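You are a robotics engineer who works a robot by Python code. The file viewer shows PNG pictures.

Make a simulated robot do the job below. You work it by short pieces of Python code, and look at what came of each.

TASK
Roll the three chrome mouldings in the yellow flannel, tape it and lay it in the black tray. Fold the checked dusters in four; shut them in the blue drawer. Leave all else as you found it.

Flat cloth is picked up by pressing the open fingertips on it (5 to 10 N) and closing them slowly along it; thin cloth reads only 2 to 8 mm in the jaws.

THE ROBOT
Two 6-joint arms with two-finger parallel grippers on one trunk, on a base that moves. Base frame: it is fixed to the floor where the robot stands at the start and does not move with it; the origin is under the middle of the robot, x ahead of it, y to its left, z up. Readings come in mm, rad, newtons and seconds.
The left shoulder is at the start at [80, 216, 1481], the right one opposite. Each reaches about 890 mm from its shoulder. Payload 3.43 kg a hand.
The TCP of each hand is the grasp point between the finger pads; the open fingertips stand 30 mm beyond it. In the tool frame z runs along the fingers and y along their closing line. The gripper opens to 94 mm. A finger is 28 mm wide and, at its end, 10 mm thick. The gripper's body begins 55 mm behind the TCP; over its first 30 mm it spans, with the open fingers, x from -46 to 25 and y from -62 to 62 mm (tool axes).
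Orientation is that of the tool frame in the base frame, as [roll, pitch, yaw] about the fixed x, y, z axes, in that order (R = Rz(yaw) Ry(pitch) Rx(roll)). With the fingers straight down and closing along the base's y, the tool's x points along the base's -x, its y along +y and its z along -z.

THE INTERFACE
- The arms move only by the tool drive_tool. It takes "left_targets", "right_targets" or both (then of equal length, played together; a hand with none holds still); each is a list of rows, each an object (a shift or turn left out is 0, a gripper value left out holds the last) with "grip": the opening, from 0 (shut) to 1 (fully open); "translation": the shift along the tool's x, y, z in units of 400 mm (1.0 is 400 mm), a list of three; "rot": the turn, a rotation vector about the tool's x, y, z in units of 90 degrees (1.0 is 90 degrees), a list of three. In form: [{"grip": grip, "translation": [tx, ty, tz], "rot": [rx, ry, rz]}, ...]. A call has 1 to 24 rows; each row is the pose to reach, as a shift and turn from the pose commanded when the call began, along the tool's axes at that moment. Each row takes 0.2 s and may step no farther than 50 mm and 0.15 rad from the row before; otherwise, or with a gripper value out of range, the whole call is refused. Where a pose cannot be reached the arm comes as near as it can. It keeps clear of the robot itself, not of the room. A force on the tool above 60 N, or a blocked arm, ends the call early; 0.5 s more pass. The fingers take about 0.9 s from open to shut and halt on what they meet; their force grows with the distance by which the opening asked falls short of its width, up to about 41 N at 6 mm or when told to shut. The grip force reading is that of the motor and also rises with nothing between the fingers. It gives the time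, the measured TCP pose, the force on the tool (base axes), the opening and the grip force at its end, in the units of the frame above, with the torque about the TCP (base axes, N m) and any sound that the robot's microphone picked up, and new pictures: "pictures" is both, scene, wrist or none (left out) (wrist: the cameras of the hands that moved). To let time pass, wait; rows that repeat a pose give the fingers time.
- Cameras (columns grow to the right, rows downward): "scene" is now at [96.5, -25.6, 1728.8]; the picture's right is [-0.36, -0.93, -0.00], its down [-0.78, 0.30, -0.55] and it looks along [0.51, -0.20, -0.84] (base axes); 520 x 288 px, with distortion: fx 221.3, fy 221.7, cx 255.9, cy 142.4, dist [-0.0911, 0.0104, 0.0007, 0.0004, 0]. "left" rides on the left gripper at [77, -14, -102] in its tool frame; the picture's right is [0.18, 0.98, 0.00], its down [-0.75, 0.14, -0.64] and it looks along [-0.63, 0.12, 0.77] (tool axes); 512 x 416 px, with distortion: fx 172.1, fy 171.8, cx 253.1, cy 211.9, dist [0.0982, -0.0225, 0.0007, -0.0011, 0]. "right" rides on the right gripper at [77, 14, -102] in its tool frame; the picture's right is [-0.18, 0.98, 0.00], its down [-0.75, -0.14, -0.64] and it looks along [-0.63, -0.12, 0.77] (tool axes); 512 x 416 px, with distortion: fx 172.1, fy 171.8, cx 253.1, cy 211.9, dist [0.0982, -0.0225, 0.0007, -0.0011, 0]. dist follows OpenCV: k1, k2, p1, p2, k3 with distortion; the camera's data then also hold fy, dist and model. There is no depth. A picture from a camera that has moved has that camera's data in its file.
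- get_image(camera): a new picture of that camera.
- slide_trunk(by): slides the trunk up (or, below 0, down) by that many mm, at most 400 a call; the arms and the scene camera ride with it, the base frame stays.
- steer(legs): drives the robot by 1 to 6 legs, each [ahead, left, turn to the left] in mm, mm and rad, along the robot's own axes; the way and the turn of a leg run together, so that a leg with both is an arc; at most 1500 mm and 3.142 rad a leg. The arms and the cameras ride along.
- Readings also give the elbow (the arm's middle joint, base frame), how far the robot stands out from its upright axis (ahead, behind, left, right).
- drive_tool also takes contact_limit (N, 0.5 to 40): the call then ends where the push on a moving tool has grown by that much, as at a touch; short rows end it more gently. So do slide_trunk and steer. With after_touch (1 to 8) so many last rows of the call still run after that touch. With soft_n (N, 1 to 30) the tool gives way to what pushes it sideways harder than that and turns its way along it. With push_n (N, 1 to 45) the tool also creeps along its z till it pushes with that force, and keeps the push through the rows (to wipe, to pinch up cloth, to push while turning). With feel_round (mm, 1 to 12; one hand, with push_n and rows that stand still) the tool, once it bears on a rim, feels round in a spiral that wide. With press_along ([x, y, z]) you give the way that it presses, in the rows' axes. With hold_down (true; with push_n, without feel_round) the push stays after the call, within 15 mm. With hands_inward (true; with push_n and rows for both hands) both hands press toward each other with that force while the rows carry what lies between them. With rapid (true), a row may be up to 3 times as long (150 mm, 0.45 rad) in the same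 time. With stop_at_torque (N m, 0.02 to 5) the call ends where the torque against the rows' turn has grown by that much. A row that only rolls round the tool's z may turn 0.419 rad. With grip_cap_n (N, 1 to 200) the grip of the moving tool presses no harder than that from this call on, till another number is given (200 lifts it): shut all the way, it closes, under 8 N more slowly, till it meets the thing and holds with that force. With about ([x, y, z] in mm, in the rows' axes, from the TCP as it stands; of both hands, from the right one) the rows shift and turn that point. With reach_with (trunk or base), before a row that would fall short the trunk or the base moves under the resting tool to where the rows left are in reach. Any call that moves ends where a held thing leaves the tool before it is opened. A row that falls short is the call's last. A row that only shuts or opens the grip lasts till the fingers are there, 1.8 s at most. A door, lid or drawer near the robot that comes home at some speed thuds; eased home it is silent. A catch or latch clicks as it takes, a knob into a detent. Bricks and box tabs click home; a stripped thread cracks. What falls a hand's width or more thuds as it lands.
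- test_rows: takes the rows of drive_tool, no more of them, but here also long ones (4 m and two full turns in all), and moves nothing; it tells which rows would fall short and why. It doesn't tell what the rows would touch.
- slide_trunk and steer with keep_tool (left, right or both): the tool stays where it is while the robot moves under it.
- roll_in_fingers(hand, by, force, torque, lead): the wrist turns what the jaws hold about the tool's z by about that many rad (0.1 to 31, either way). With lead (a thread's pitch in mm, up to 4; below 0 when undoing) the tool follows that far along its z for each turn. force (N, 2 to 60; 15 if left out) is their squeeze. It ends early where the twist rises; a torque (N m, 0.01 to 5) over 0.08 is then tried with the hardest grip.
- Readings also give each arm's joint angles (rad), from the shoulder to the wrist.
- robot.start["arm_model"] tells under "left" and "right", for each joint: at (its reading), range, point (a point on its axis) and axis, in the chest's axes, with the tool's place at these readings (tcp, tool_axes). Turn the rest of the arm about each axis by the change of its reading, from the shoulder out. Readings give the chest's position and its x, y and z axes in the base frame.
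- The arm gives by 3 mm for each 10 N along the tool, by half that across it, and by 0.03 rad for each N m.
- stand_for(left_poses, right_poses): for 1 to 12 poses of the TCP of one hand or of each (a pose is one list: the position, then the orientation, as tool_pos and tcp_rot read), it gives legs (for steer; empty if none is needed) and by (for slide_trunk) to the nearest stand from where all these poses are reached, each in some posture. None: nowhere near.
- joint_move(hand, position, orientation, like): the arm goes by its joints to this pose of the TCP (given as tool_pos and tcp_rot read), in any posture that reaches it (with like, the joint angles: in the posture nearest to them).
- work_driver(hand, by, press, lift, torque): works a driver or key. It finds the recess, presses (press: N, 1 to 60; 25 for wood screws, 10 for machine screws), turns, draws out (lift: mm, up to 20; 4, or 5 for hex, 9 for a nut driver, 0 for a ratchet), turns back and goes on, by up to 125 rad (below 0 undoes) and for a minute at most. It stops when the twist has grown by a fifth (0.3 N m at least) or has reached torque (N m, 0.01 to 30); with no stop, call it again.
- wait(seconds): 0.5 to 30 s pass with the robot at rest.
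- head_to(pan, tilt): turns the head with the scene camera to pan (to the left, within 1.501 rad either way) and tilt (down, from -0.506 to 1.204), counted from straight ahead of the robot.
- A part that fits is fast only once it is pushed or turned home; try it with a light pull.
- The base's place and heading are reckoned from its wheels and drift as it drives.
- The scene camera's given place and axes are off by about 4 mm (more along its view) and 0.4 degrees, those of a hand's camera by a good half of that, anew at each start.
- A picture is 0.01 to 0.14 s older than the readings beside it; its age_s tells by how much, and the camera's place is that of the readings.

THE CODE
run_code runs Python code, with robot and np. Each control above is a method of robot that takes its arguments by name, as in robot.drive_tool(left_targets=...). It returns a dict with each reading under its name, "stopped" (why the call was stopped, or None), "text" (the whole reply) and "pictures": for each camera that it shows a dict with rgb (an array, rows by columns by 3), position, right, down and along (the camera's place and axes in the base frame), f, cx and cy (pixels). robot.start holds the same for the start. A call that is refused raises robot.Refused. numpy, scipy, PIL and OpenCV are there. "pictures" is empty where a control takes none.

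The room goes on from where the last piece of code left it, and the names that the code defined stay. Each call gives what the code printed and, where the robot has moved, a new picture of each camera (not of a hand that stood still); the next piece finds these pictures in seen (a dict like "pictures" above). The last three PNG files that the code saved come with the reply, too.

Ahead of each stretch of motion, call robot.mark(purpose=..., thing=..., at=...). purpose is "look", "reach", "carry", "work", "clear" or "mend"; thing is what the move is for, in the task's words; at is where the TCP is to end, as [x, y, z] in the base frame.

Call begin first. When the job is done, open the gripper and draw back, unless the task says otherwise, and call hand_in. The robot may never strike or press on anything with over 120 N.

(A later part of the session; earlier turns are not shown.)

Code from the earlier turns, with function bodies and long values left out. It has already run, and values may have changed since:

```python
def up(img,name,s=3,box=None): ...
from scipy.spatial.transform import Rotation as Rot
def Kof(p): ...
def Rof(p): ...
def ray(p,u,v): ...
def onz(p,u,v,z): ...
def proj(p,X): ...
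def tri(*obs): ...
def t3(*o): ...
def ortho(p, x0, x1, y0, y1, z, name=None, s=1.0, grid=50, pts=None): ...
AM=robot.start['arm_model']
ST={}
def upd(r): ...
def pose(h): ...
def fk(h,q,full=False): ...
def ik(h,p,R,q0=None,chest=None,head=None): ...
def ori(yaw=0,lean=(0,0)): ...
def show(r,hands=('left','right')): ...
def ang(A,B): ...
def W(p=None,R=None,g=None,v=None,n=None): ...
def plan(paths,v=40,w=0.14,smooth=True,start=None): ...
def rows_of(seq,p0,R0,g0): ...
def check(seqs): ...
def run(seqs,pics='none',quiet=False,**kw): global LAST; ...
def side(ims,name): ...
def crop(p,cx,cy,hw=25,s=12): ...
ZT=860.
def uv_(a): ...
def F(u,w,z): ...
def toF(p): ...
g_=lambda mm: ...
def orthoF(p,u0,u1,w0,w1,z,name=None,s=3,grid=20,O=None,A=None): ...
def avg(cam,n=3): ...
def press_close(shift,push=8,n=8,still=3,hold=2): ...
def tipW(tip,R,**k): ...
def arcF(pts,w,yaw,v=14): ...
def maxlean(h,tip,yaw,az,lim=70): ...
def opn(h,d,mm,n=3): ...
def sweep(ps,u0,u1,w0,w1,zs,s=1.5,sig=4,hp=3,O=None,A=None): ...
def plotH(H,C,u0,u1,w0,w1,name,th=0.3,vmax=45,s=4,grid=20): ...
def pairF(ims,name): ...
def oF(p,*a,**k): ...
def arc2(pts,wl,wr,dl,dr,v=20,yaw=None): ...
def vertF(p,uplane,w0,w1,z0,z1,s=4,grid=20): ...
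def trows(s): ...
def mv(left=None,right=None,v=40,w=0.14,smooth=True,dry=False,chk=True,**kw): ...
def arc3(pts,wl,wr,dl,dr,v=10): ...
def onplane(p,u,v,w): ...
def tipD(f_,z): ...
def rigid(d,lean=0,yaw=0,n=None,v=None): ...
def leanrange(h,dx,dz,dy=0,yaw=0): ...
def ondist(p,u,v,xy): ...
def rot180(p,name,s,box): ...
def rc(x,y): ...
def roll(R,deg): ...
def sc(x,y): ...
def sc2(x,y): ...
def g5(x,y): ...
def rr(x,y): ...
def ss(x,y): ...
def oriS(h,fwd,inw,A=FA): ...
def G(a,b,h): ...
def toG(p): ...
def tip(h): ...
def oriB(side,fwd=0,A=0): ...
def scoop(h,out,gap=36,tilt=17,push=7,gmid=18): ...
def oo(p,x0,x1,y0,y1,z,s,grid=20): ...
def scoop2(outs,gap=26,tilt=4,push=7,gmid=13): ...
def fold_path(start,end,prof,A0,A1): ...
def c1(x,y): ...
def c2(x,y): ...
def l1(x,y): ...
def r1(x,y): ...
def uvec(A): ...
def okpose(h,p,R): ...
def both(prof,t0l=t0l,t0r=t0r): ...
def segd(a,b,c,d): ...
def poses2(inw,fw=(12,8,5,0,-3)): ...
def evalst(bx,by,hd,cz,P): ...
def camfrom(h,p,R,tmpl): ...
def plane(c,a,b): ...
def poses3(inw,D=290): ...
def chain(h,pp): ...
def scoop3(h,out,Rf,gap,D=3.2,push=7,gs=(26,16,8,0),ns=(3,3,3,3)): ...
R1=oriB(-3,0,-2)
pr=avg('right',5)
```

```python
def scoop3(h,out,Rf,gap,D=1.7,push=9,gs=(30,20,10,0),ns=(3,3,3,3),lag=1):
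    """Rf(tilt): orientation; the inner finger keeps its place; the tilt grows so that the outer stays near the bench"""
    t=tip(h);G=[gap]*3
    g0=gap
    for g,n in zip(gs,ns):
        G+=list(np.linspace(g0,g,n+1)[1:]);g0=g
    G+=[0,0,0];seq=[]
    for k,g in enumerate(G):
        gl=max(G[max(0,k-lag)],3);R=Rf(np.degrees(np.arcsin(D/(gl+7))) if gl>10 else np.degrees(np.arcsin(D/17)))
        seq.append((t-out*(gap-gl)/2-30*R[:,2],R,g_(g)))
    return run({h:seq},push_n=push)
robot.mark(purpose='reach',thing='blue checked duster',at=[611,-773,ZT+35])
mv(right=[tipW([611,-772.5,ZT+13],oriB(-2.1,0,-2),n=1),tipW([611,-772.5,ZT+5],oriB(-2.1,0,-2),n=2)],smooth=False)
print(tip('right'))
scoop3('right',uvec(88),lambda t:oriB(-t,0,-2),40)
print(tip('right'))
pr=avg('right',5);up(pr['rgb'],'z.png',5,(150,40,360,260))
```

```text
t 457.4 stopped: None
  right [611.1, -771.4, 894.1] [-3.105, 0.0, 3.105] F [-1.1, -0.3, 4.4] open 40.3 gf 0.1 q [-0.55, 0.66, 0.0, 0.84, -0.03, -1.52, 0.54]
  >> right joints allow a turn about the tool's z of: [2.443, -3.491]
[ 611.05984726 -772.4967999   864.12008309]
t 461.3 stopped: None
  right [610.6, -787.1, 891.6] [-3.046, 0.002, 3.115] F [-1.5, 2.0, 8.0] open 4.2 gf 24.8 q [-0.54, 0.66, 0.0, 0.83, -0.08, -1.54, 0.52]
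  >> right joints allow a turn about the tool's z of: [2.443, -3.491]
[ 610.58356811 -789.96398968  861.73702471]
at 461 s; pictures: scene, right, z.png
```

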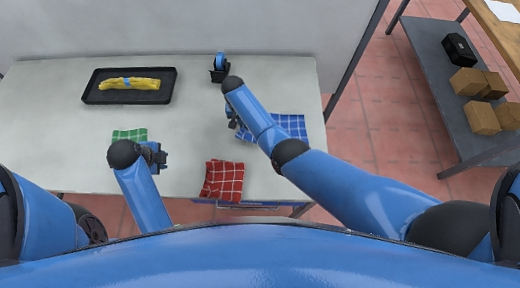

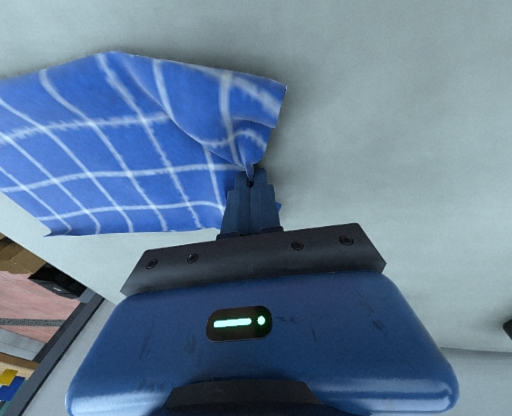

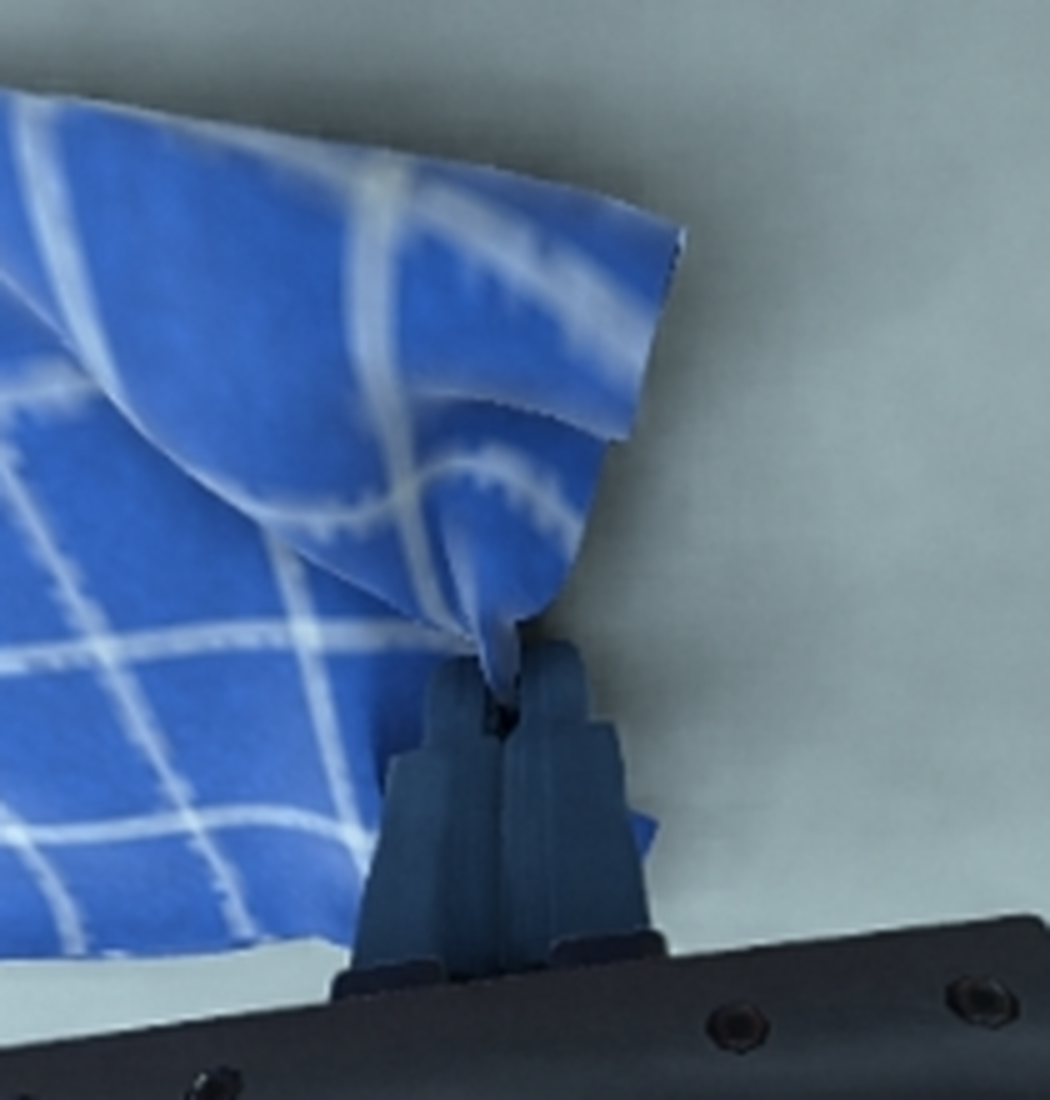

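```python
robot.mark(purpose='work',thing='blue checked duster',at=[609,-790,ZT+95])
mv(right=[tipW([610,-786,ZT+20],oriB(-2,0,-2),n=2),tipW([609,-790,ZT+65],oriB(14,2,-2),n=3)],v=20)
pr=avg('right',5);up(pr['rgb'],'z.png',4,(60,40,400,280))
ps=avg('scene',4);a=oo(ps,480,700,-1080,-700,865,2.5,20)
pl=avg('left',4)
```

```text
t 462.8 stopped: None
  right [607.0, -798.5, 951.4] [2.906, 0.03, 3.1] F [-0.8, -2.4, 1.9] open 3.5 gf 40.8 q [-0.42, 0.49, 0.0, 1.3, 0.2, -1.66, 0.44]
  >> right joints allow a turn about the tool's z of: [2.443, -3.316]
at 463 s; pictures: scene, right, z.png, _t.png
```

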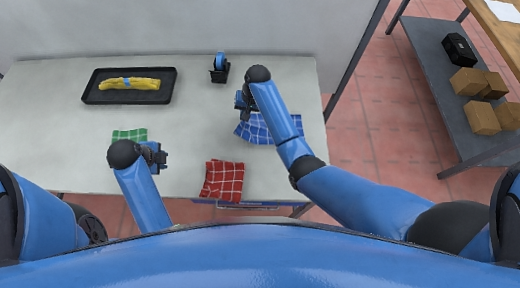

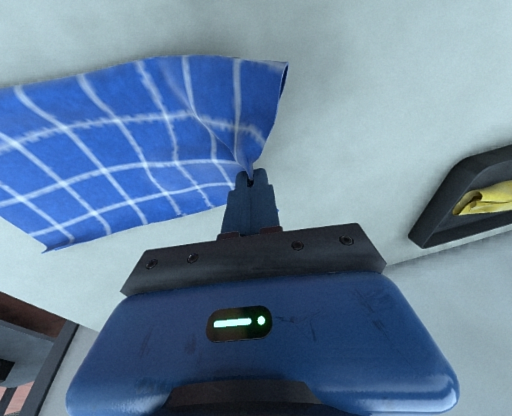

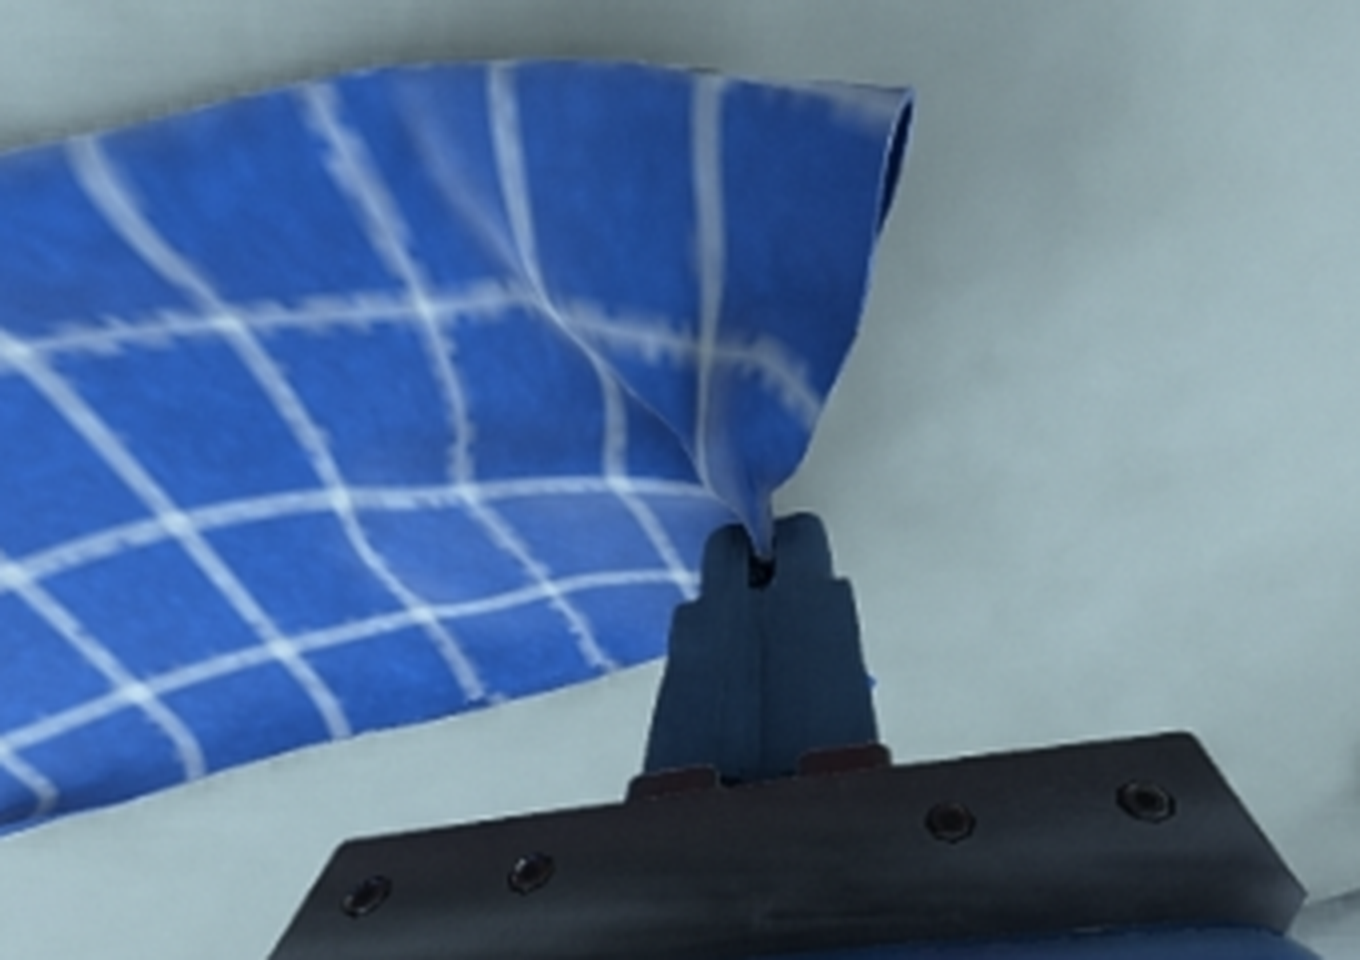

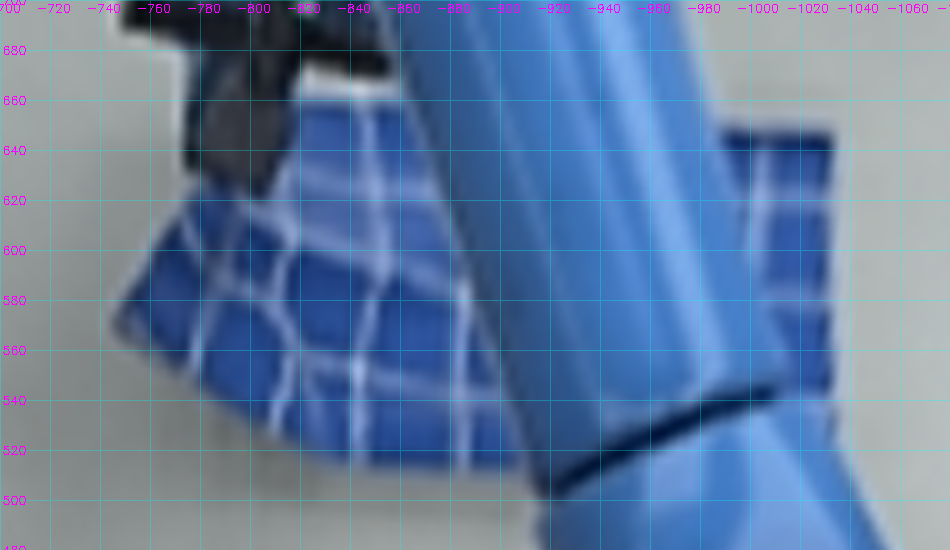

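```python
P=[tipW([608,-820,ZT+88],oriB(42,3,-2)),tipW([606,-860,ZT+104],oriB(68,3,-2)),tipW([604,-900,ZT+104],oriB(86,2,-2)),tipW([602,-945,ZT+86],oriB(86,0,-2)),tipW([600,-968,ZT+65],oriB(78,0,-2))]
print(mv(right=P,dry=True,v=25))
robot.mark(purpose='work',thing='blue checked duster',at=P[-1]['p'].tolist())
mv(right=P,v=25)
pr=avg('right',5);up(pr['rgb'],'z.png',4,(100,20,440,280))
ps=avg('scene',4);a=oo(ps,480,700,-1080,-780,865,3,20)
```

```text
every row is in reach
check right 15 rows; bad [] max joint step 0.19 end q [0.28, 0.59, 0.0, 0.56, 1.26, -1.74, -0.49]
True
t 466.4 stopped: None
  right [599.7, -997.2, 930.1] [1.78, -0.002, 3.108] F [-1.7, -0.5, 3.7] open 3.2 gf 40.9 q [0.28, 0.59, 0.0, 0.54, 1.25, -1.74, -0.49]
  >> right joints allow a turn about the tool's z of: [3.491, -2.443]
at 466 s; pictures: scene, right, z.png, _t.png
```

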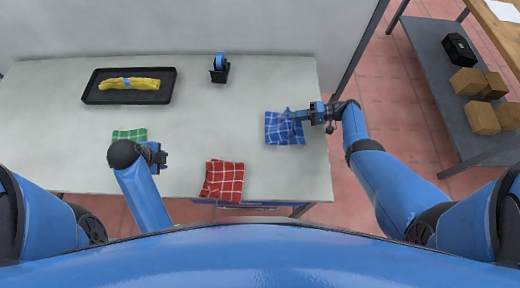

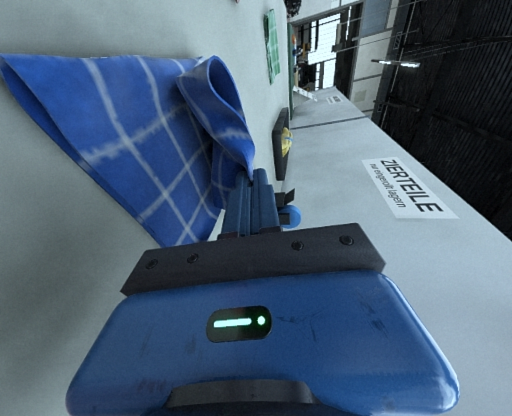

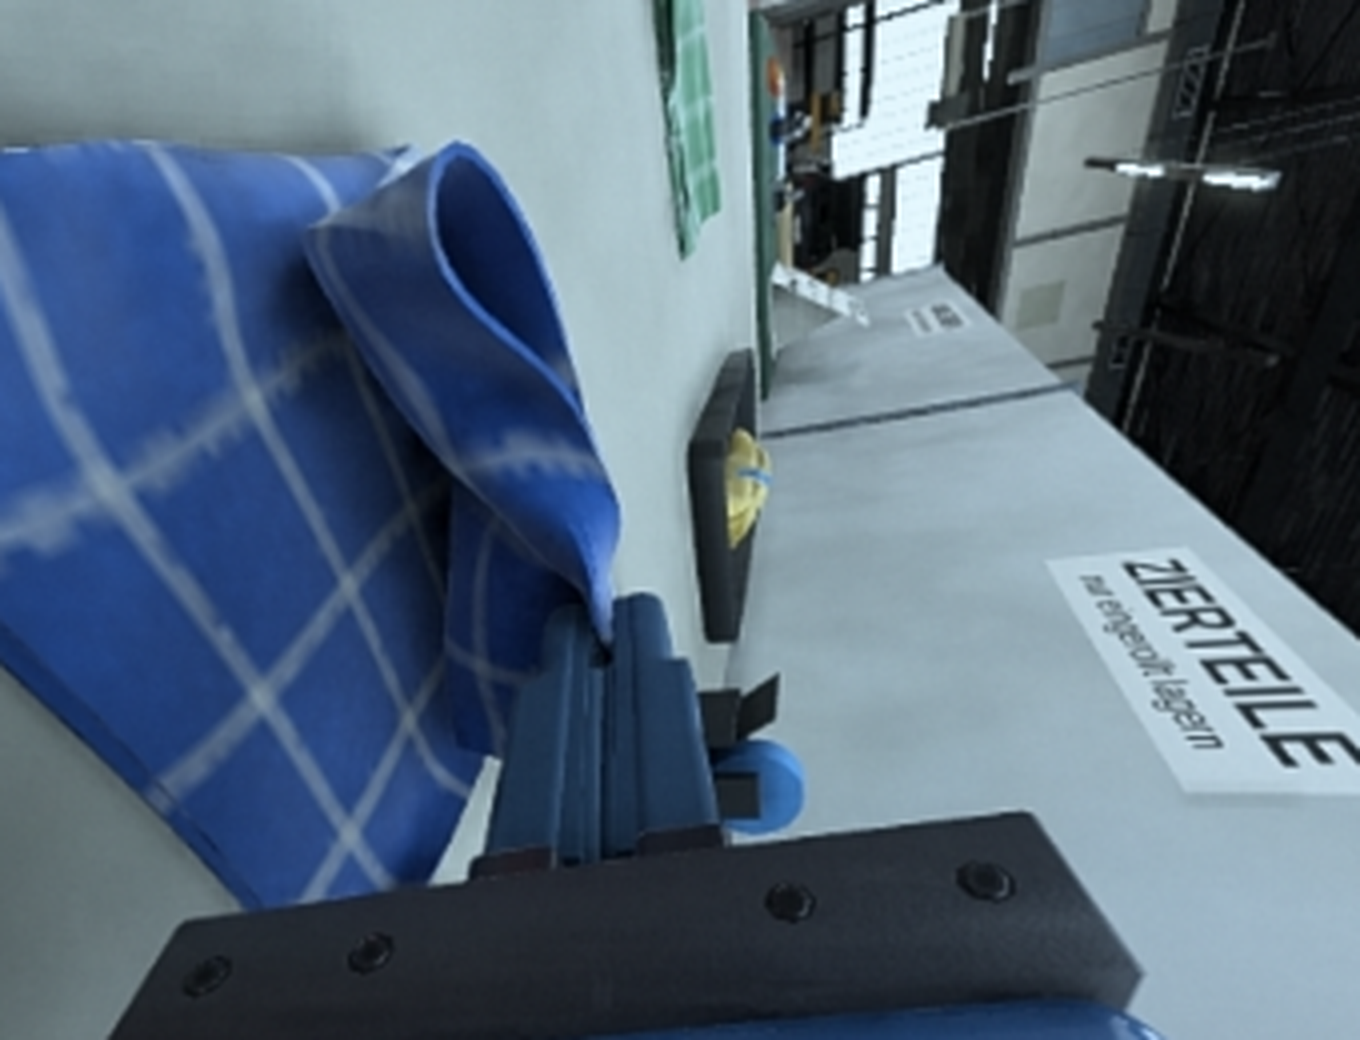

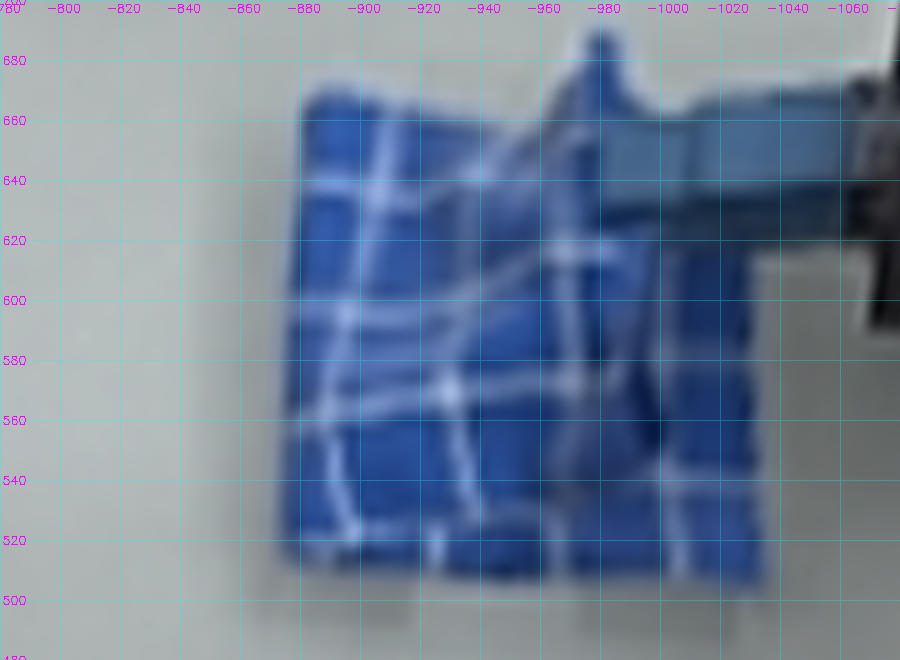

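```python
P=[tipW([598,-988,ZT+42],oriB(68,0,-2)),tipW([597,-1001,ZT+19],oriB(54,0,-2))]
print(mv(right=P,dry=True,v=15))
robot.mark(purpose='work',thing='blue checked duster',at=P[-1]['p'].tolist())
mv(right=P,v=15)
pr=avg('right',5);up(pr['rgb'],'z.png',4,(100,20,440,280))
ps=avg('scene',4);a=oo(ps,480,700,-1080,-780,868,3,20)
```

```text
every row is in reach
check right 4 rows; bad [] max joint step 0.12 end q [0.27, 0.47, 0.0, 0.91, 0.9, -1.68, -0.32]
True
t 467.9 stopped: None
  right [597.0, -1025.0, 897.2] [2.197, 0.0, 3.108] F [-2.6, -1.9, 3.2] open 3.2 gf 41.4 q [0.27, 0.47, 0.0, 0.91, 0.9, -1.68, -0.32]
  >> right joints allow a turn about the tool's z of: [3.316, -2.618]
at 468 s; pictures: scene, right, z.png, _t.png
```

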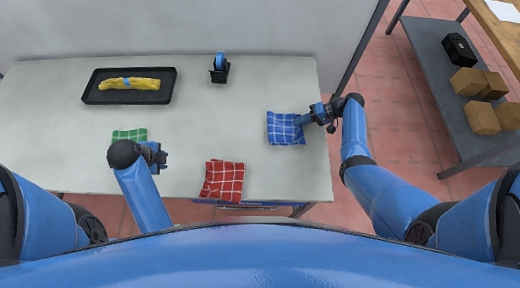

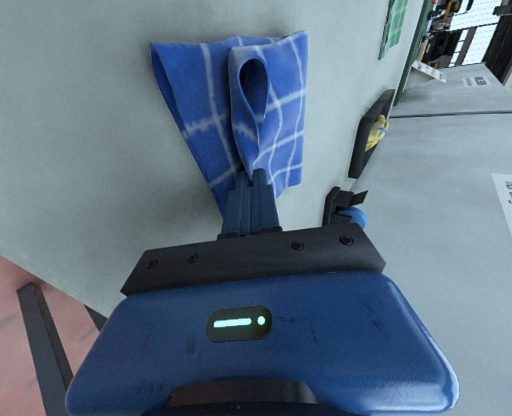

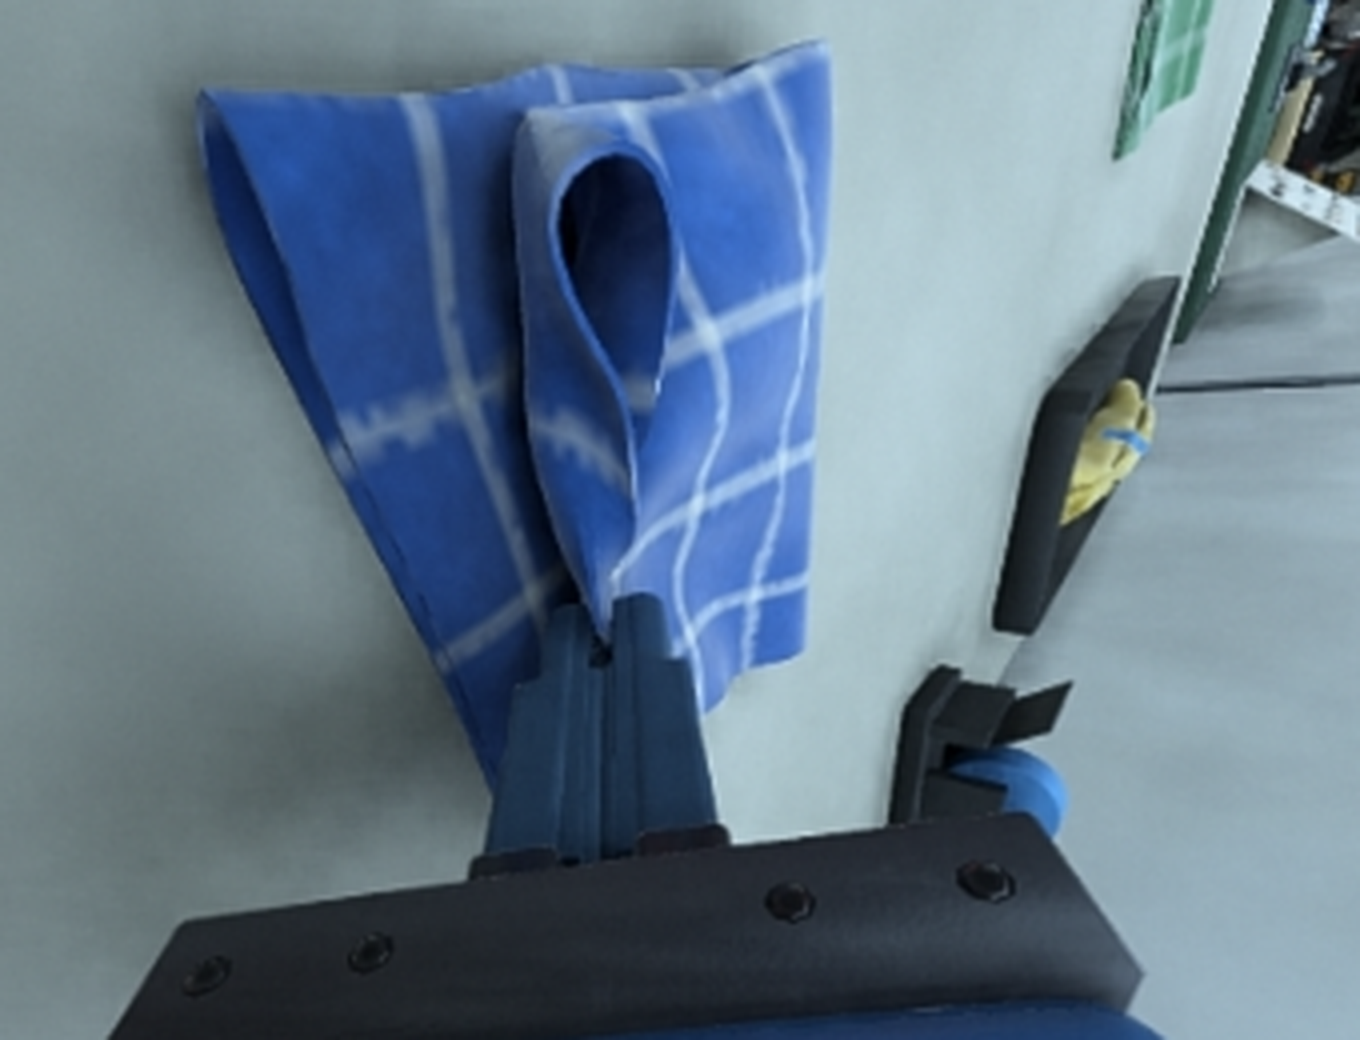

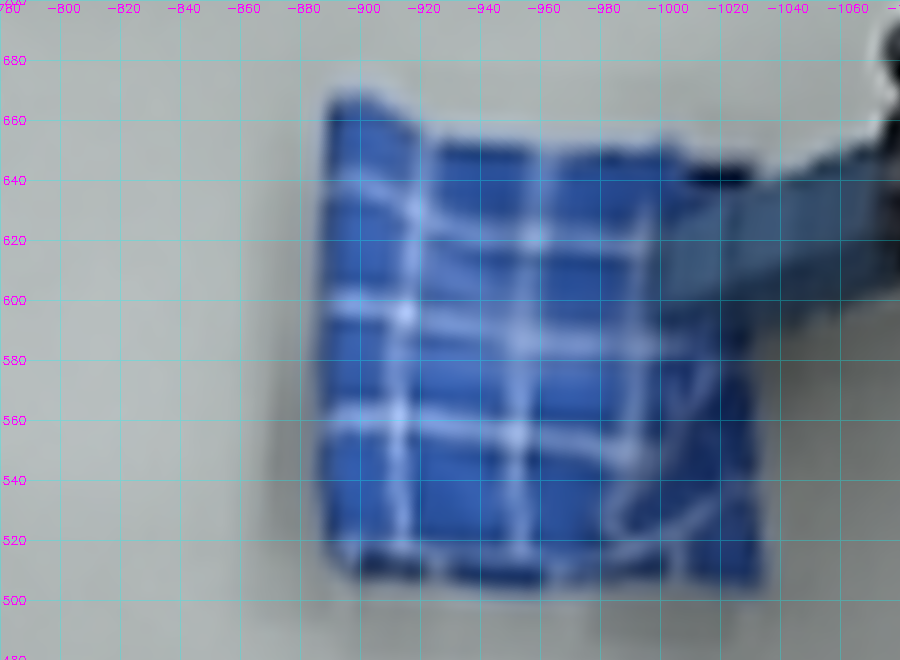

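```python
R=oriB(58,0,-2);yv=R[:,1]*np.sign(R[2,1]);t=np.array([597,-1008,ZT+18.])
P=[tipW(t,R,n=2),tipW(t+yv*13,R,g=g_(30),n=4),tipW(t+yv*13+[-1,-45,1],R,n=4),tipW(t+yv*13+[-8,-58,35],oriB(45,0,-2),n=2)]
print(mv(right=P,dry=True,smooth=False))
robot.mark(purpose='clear',thing='blue checked duster',at=P[-1]['p'].tolist())
mv(right=P,smooth=False)
pr=avg('right',5);up(pr['rgb'],'z.png',4,(100,20,440,280))
ps=avg('scene',4);a=oo(ps,480,700,-1080,-780,868,3,20)
```

```text
every row is in reach
check right 12 rows; bad [] max joint step 0.25 end q [0.34, 0.44, 0.0, 1.19, 0.77, -1.86, -0.21]
True
t 470.9 stopped: None
  right [588.2, -1080.4, 944.4] [2.354, -0.002, 3.105] F [0.2, -1.4, 2.5] open 30.1 gf 0.0 q [0.34, 0.44, 0.0, 1.2, 0.77, -1.86, -0.2]
  >> right joints allow a turn about the tool's z of: [3.142, -2.793]
at 471 s; pictures: scene, right, z.png, _t.png
```

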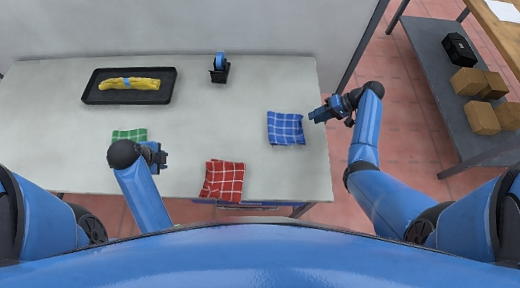

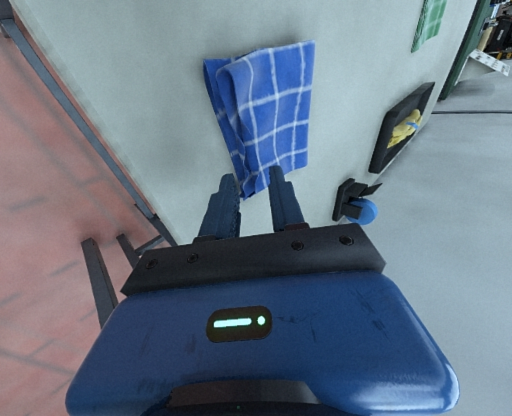

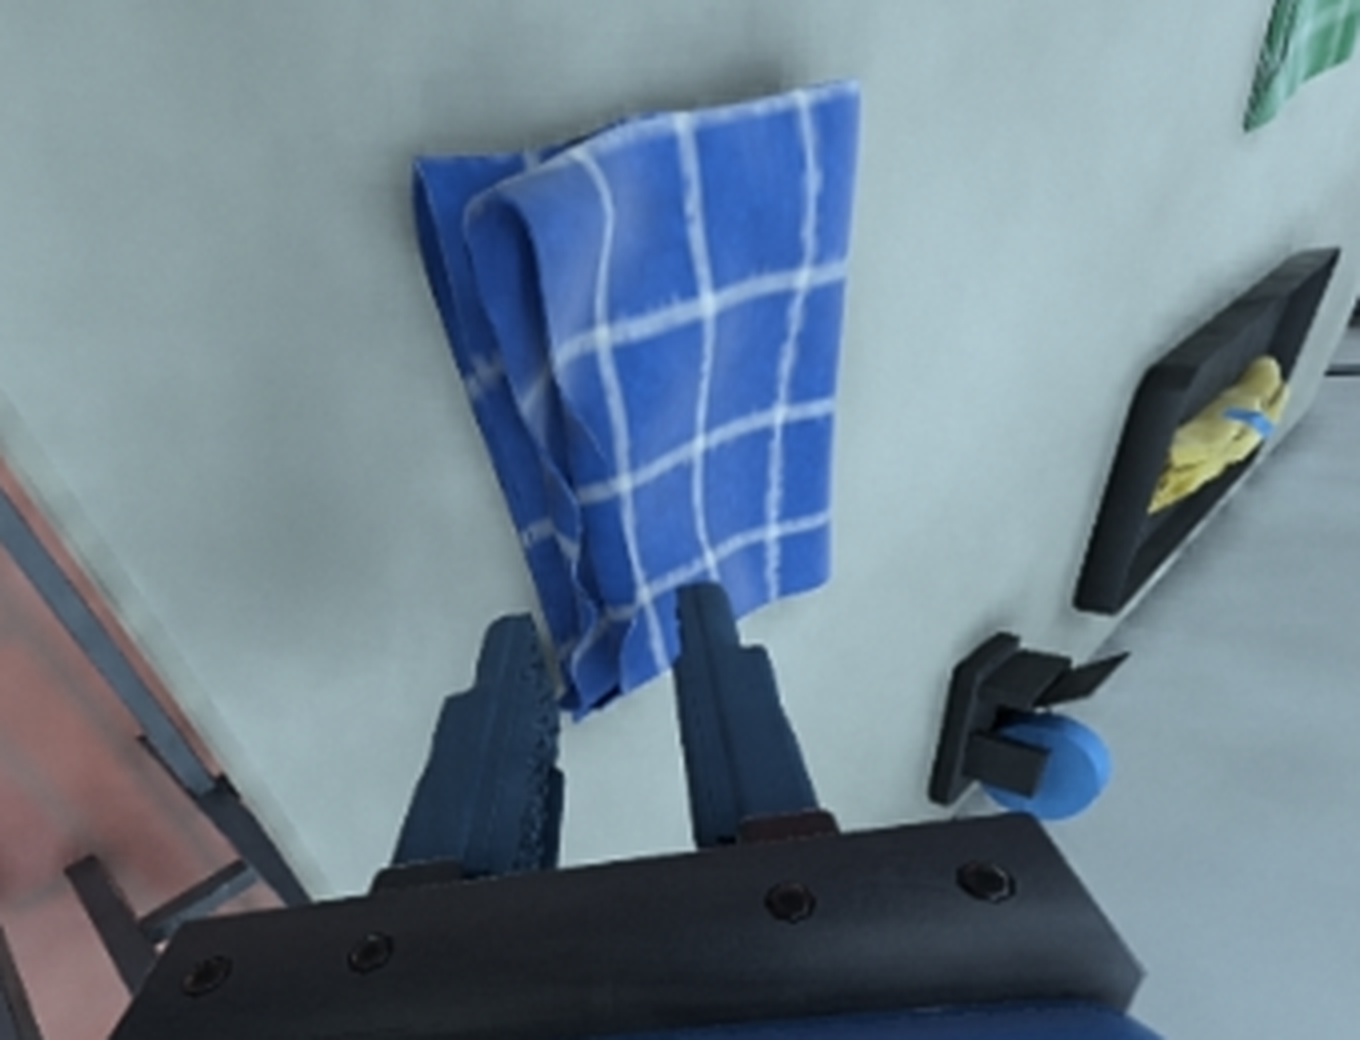

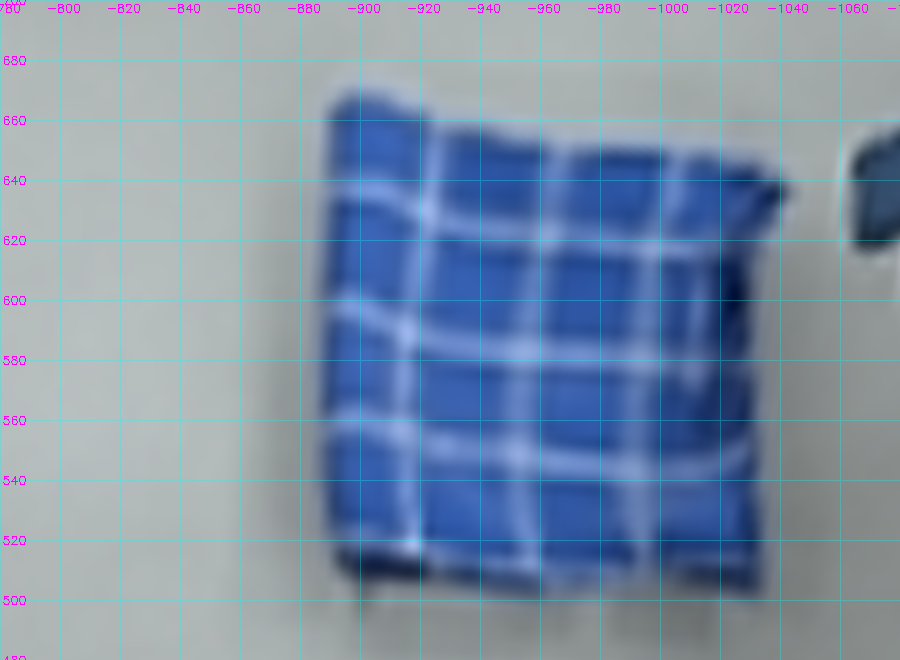

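```python
pl=avg('left',8);pr=avg('right',6);ps=avg('scene',8)
up(pl['rgb'],'z.png',4,(0,30,260,416))
up(ps['rgb'],'s.png',8,(170,150,350,240))
print(pl['position'],ST['robot x, y, heading'])
```

```text
[ 369.32277329 -440.52365706 1081.20667028] [44.9, -818.9, -0.042]
at 471 s; pictures: z.png, s.png
```

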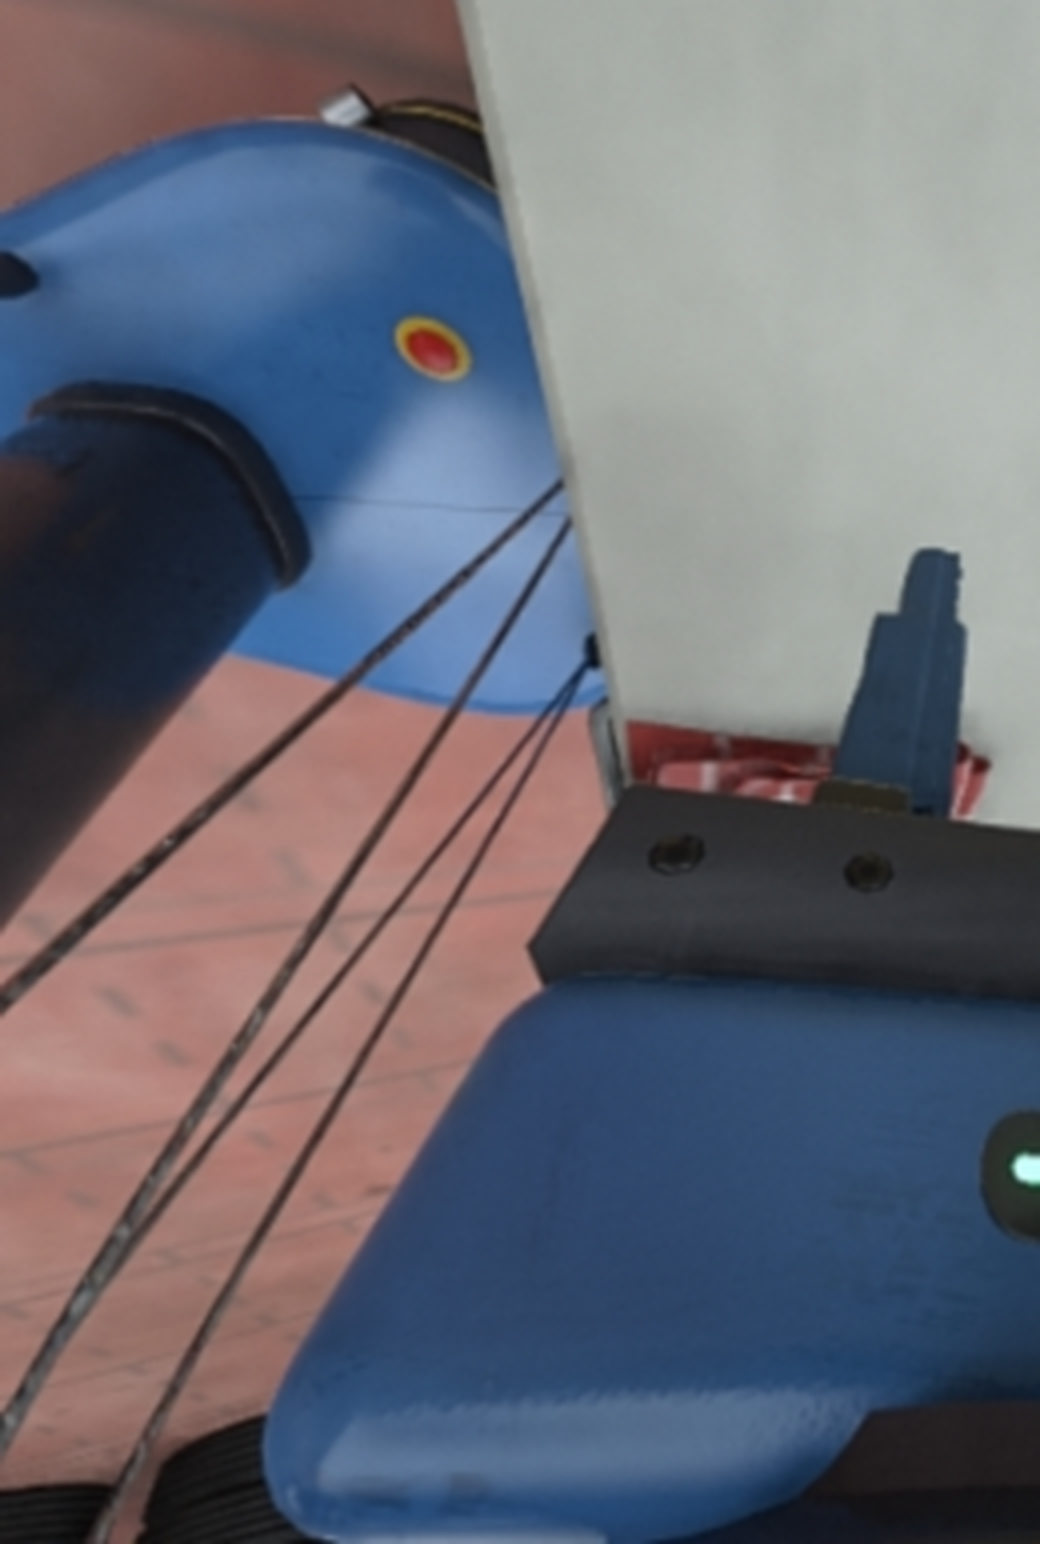

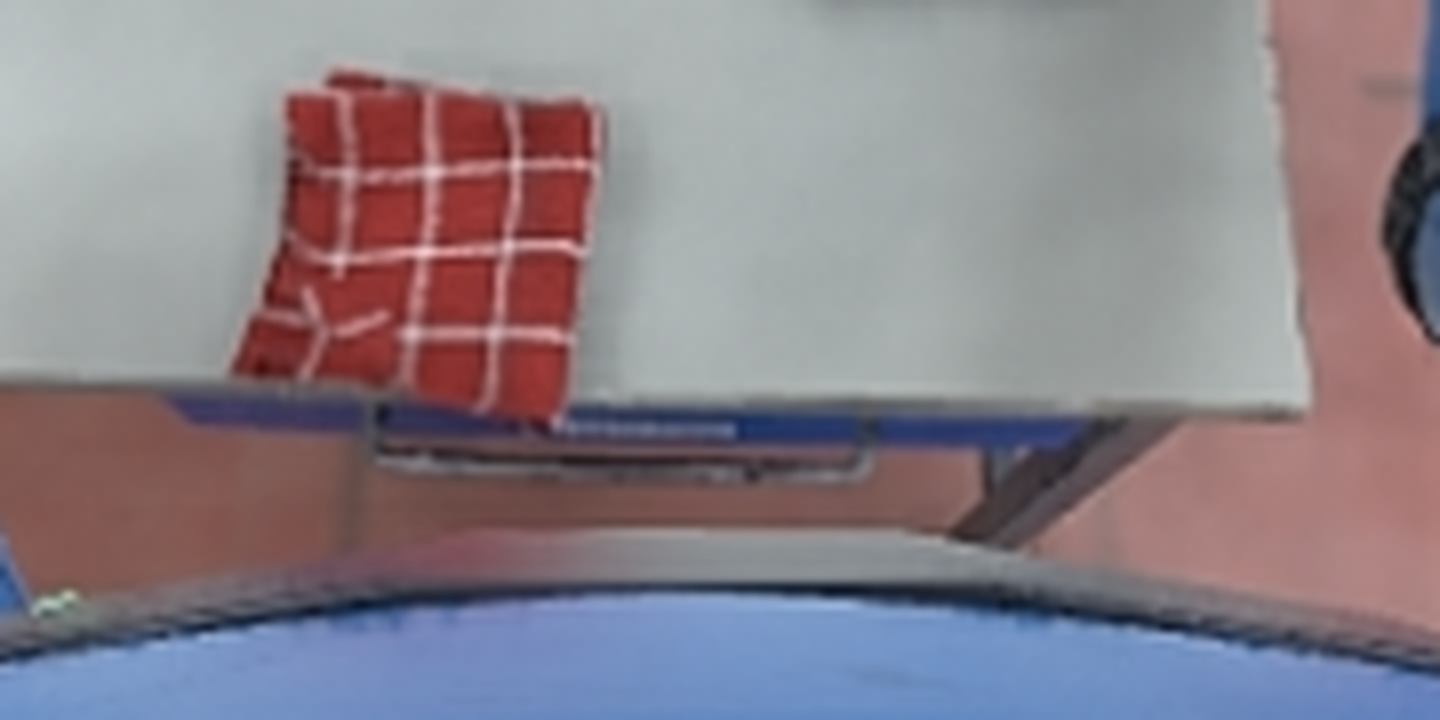

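```python
B=np.array([44.9,-818.9,0]);Rb=Rot.from_euler('z',-0.042).as_matrix()
def pln(a,b):
    o,d1=ray(pl,a[0]/4,30+a[1]/4);o,d2=ray(pl,b[0]/4,30+b[1]/4);n=np.cross(d1,d2);return Rb.T@(o-B),Rb.T@n/np.linalg.norm(n)
M=np.diag([1,-1,1])
for nm,l,r in (('back',((563,483),(0,1005)),((588,660),(100,1280))),('front',((572,518),(0,1445)),((590,662),(100,1540)))):
    o1,n1=pln(*l);o2,n2=pln(*r);o2=M@o2;n2=M@n2;s=''
    for z in (250,350,500,700,830,1100,1300):
        s+=str(np.linalg.solve(np.array([n1,n2,[0,0,1]]),[n1@o1,n2@o2,z]).round(0).astype(int))
    print(nm,s)
for z in (250,300,350): print(z,(Rb.T@(np.array(onz(pl,595/4,30+655/4,z))-B)).round(0),'column front',(Rb.T@(np.array(onz(pl,290/4,30+495/4,z))-B)).round(0))
for nm,(u,v) in dict(hl=(375,462),hr=(868,470),pl=(378,408),pr=(866,425),bl=(185,420),br=(1065,447),e1=(100,378),e2=(1308,412)).items():
    print(nm,[np.round(onz(ps,170+u/8-.44,150+v/8-.44,z)).astype(int).tolist() for z in (700,740,775,830,860)])
print(ps['position'])
```

```text
back [208  88 250][182  85 350][144  81 500][ 92  75 700][ 59  71 830][ -11   63 1100][ -63   57 1300]
front [202  73 250][188  68 350][166  60 500][137  50 700][119  44 830][  80   30 1100][  51   20 1300]
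250 [ 140. -191.  250.] column front [-65.  -6. 250.]
300 [ 150. -156.  300.] column front [-43.  18. 300.]
350 [ 161. -121.  350.] column front [-20.  42. 350.]
hl [[302, -660, 700], [295, -667, 740], [289, -673, 775], [279, -682, 830], [274, -687, 860]]
hr [[287, -922, 700], [281, -918, 740], [275, -914, 775], [266, -909, 830], [262, -905, 860]]
pl [[330, -661, 700], [322, -668, 740], [315, -674, 775], [304, -683, 830], [298, -688, 860]]
pr [[311, -923, 700], [303, -919, 740], [297, -915, 775], [287, -909, 830], [281, -906, 860]]
bl [[327, -556, 700], [319, -567, 740], [312, -577, 775], [301, -592, 830], [295, -601, 860]]
br [[294, -1028, 700], [287, -1020, 740], [281, -1012, 775], [272, -1001, 830], [267, -994, 860]]
e1 [[351, -508, 700], [342, -521, 740], [335, -532, 775], [322, -550, 830], [315, -560, 860]]
e2 [[305, -1164, 700], [298, -1149, 740], [291, -1137, 775], [282, -1117, 830], [277, -1107, 860]]
[ 136.2 -821.9 1659.9]
at 471 s; pictures: none, as the robot has not moved
```

```python
def TP(t,R): return (np.array(t,float)-30*R[:,2],R)
def keyposes(hy=-850,lean=68,pull=215):
    Rh=oriS('right',lean,0,-3.5);hx=282+(hy+794)*0.06
    K={'handle':('right',[TP([hx+10-d,hy+d*.06,771],Rh) for d in (-0,70,140,pull)]),
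       'blue':('left',[TP([215,-965,890],oriB(-25,0,-3)),TP([215,-920,800],oriB(-40,0,-3)),TP([215,-865,725],oriB(-45,0,-3))]),
       'greenP':('left',[TP([530,-255,863],oriB(-4,0,5)),TP([500,-280,1010],oriB(-25,15,0))]),
       'greenL':('left',[TP([215,-830,890],oriB(-25,0,-3)),TP([215,-720,735],oriB(-40,0,-3))]),
       'redP':('right',[TP([365,-772,863],oriB(4,0,-7)),TP([340,-760,1010],oriB(30,10,-5))]),
       'redL':('right',[TP([215,-615,890],oriB(25,0,-3)),TP([215,-715,725],oriB(45,0,-3))])}
    return K
def evalK(bx,by,hd,cz,K,verbose=False):
    o=[]
    for k,(h,P) in K.items():
        best=None
        for q6 in (-1.5,0,1.5):
            q=np.array([0,.1,0,1.5,0,-1.2 if k!='handle' else .3,q6]);err=0;mg=9;rg=np.array(AM[h]['range']);qs=[]
            for p,R in P:
                q,e=ik(h,p,R,q0=q,chest=[bx,by,cz],head=np.radians(hd));err=max(err,e);idx=[0,1,3,4,5,6];qs.append(q.tolist())
                mg=min(mg,np.minimum(q[idx]-rg[idx,0],rg[idx,1]-q[idx]).min())
            if best is None or (err,-mg)<best[:2]: best=(err,-mg,qs)
        o.append(f'{k} e{best[0]:.0f} m{-best[1]:.2f}')
        if verbose: print(k,best[2])
    print(bx,by,hd,cz,' | '.join(o))
K=keyposes()
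for st in [(-40,-520,-35,1420),(-70,-540,-25,1420),(-100,-600,-15,1420),(-115,-640,-3,1420),(-70,-540,-25,1380),(-100,-600,-15,1380)]: evalK(*st,K)
evalK(-70,-540,-25,1400,K,True)
print(onz(ps,180/3,590/3,830),onz(ps,180/3,600/3,0))
```

```text
-40 -520 -35 1420 handle e0 m0.35 | blue e0 m0.72 | greenP e25 m-0.00 | greenL e0 m0.60 | redP e0 m0.01 | redL e0 m0.26
-70 -540 -25 1420 handle e4 m-0.00 | blue e0 m0.75 | greenP e12 m-0.00 | greenL e0 m0.59 | redP e0 m0.02 | redL e0 m0.30
-100 -600 -15 1420 handle e0 m0.38 | blue e0 m0.70 | greenP e0 m0.02 | greenL e0 m0.56 | redP e0 m0.08 | redL e0 m0.37
-115 -640 -3 1420 handle e0 m0.32 | blue e0 m0.70 | greenP e0 m0.12 | greenL e0 m0.53 | redP e0 m0.09 | redL e0 m0.42
-70 -540 -25 1380 handle e4 m-0.00 | blue e0 m0.63 | greenP e30 m-0.00 | greenL e0 m0.47 | redP e15 m-0.00 | redL e0 m0.18
-100 -600 -15 1380 handle e0 m0.28 | blue e0 m0.58 | greenP e16 m-0.00 | greenL e0 m0.44 | redP e6 m-0.00 | redL e0 m0.26
handle [[-0.04, -0.34, 0.0, 1.4, -1.26, 0.33, -0.46], [0.18, -0.49, 0.0, 1.48, -1.34, 0.52, -0.49], [0.81, -0.59, 0.0, 1.52, -1.68, 1.04, -0.53], [1.87, -0.56, 0.0, 1.51, -2.3, 1.83, -0.85]]
blue [[-0.88, 0.43, 0.0, 1.31, 0.13, -1.32, 1.26], [-0.81, 0.18, 0.0, 1.29, 0.32, -0.83, 1.06], [-0.75, 0.08, 0.0, 1.12, 0.61, -0.55, 0.71]]
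greenP [[0.75, 0.29, 0.0, 1.5, 0.07, -1.81, -0.21], [0.95, 0.2, 0.0, 1.98, 0.6, -2.01, -0.25]]
greenL [[-0.79, 0.07, 0.0, 1.81, 0.16, -1.48, 1.19], [-0.54, -0.28, 0.0, 1.56, 0.58, -0.78, 0.61]]
redP [[-0.39, 0.28, 0.0, 1.52, 0.07, -1.79, 0.1], [-0.17, 0.21, 0.0, 1.97, 0.62, -2.01, 0.1]]
redL [[-0.62, -0.13, 0.0, 2.02, 0.43, -1.77, 0.35], [-0.07, -0.02, 0.0, 1.23, 0.74, -1.52, -0.47]]
-70 -540 -25 1400 handle e4 m-0.00 | blue e0 m0.69 | greenP e21 m-0.00 | greenL e0 m0.53 | redP e6 m-0.00 | redL e0 m0.24
[330.75305629 -41.50356384 830.        ] [ 4.98445477e+02  7.30227365e+02 -2.27373675e-13]
at 471 s; pictures: none, as the robot has not moved
```

```python
RB=oriB(-4,0,-1)
L=[tipW([520,-740,ZT+95],ori(-40,(10,-20)),g=g_(34)),tipW([588,-901,ZT+38],RB,g=g_(34))]
Rr=[W([520,-1110,ZT+95],ori(30,(45,60)),g=g_(34)),W([450,-1100,ZT+90],oriS('right',55,0,24),g=g_(34))]
print(mv(left=L,right=Rr,dry=True))
print(chain('left',[([588,-918,ZT+4],RB),([585,-900,ZT+60],oriB(-30,0,-1)),([570,-860,ZT+125],oriB(-50,0,0)),([550,-810,ZT+165],oriB(-58,0,0))]))
```

```text
right hand would fall short: row 19, 20 (row 19: the arm would meet the robot's body; short by 5.0 mm and 0.122 rad; the last pose is in reach with the trunk moved by -150.0 mm; with reach_with the robot looks for a place from which the rows are in reach)
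check left 20 rows; bad [] max joint step 0.26 end q [-0.51, 0.53, 0.0, 1.18, 0.06, -1.67, 0.54]
check right 20 rows; bad [] max joint step 0.18 end q [0.58, -0.36, 0.0, 2.05, 0.85, -1.22, -2.73]
True
[(0.0, [-0.53, 0.57, 0.0, 1.01, 0.06, -1.54, 0.56]), (0.0, [-0.33, 0.38, 0.0, 1.39, 0.49, -1.57, 0.4]), (0.0, [-0.12, 0.26, 0.0, 1.61, 0.86, -1.63, 0.33]), (0.0, [0.03, 0.2, 0.0, 1.74, 1.04, -1.75, 0.32])]
at 471 s; pictures: scene
```

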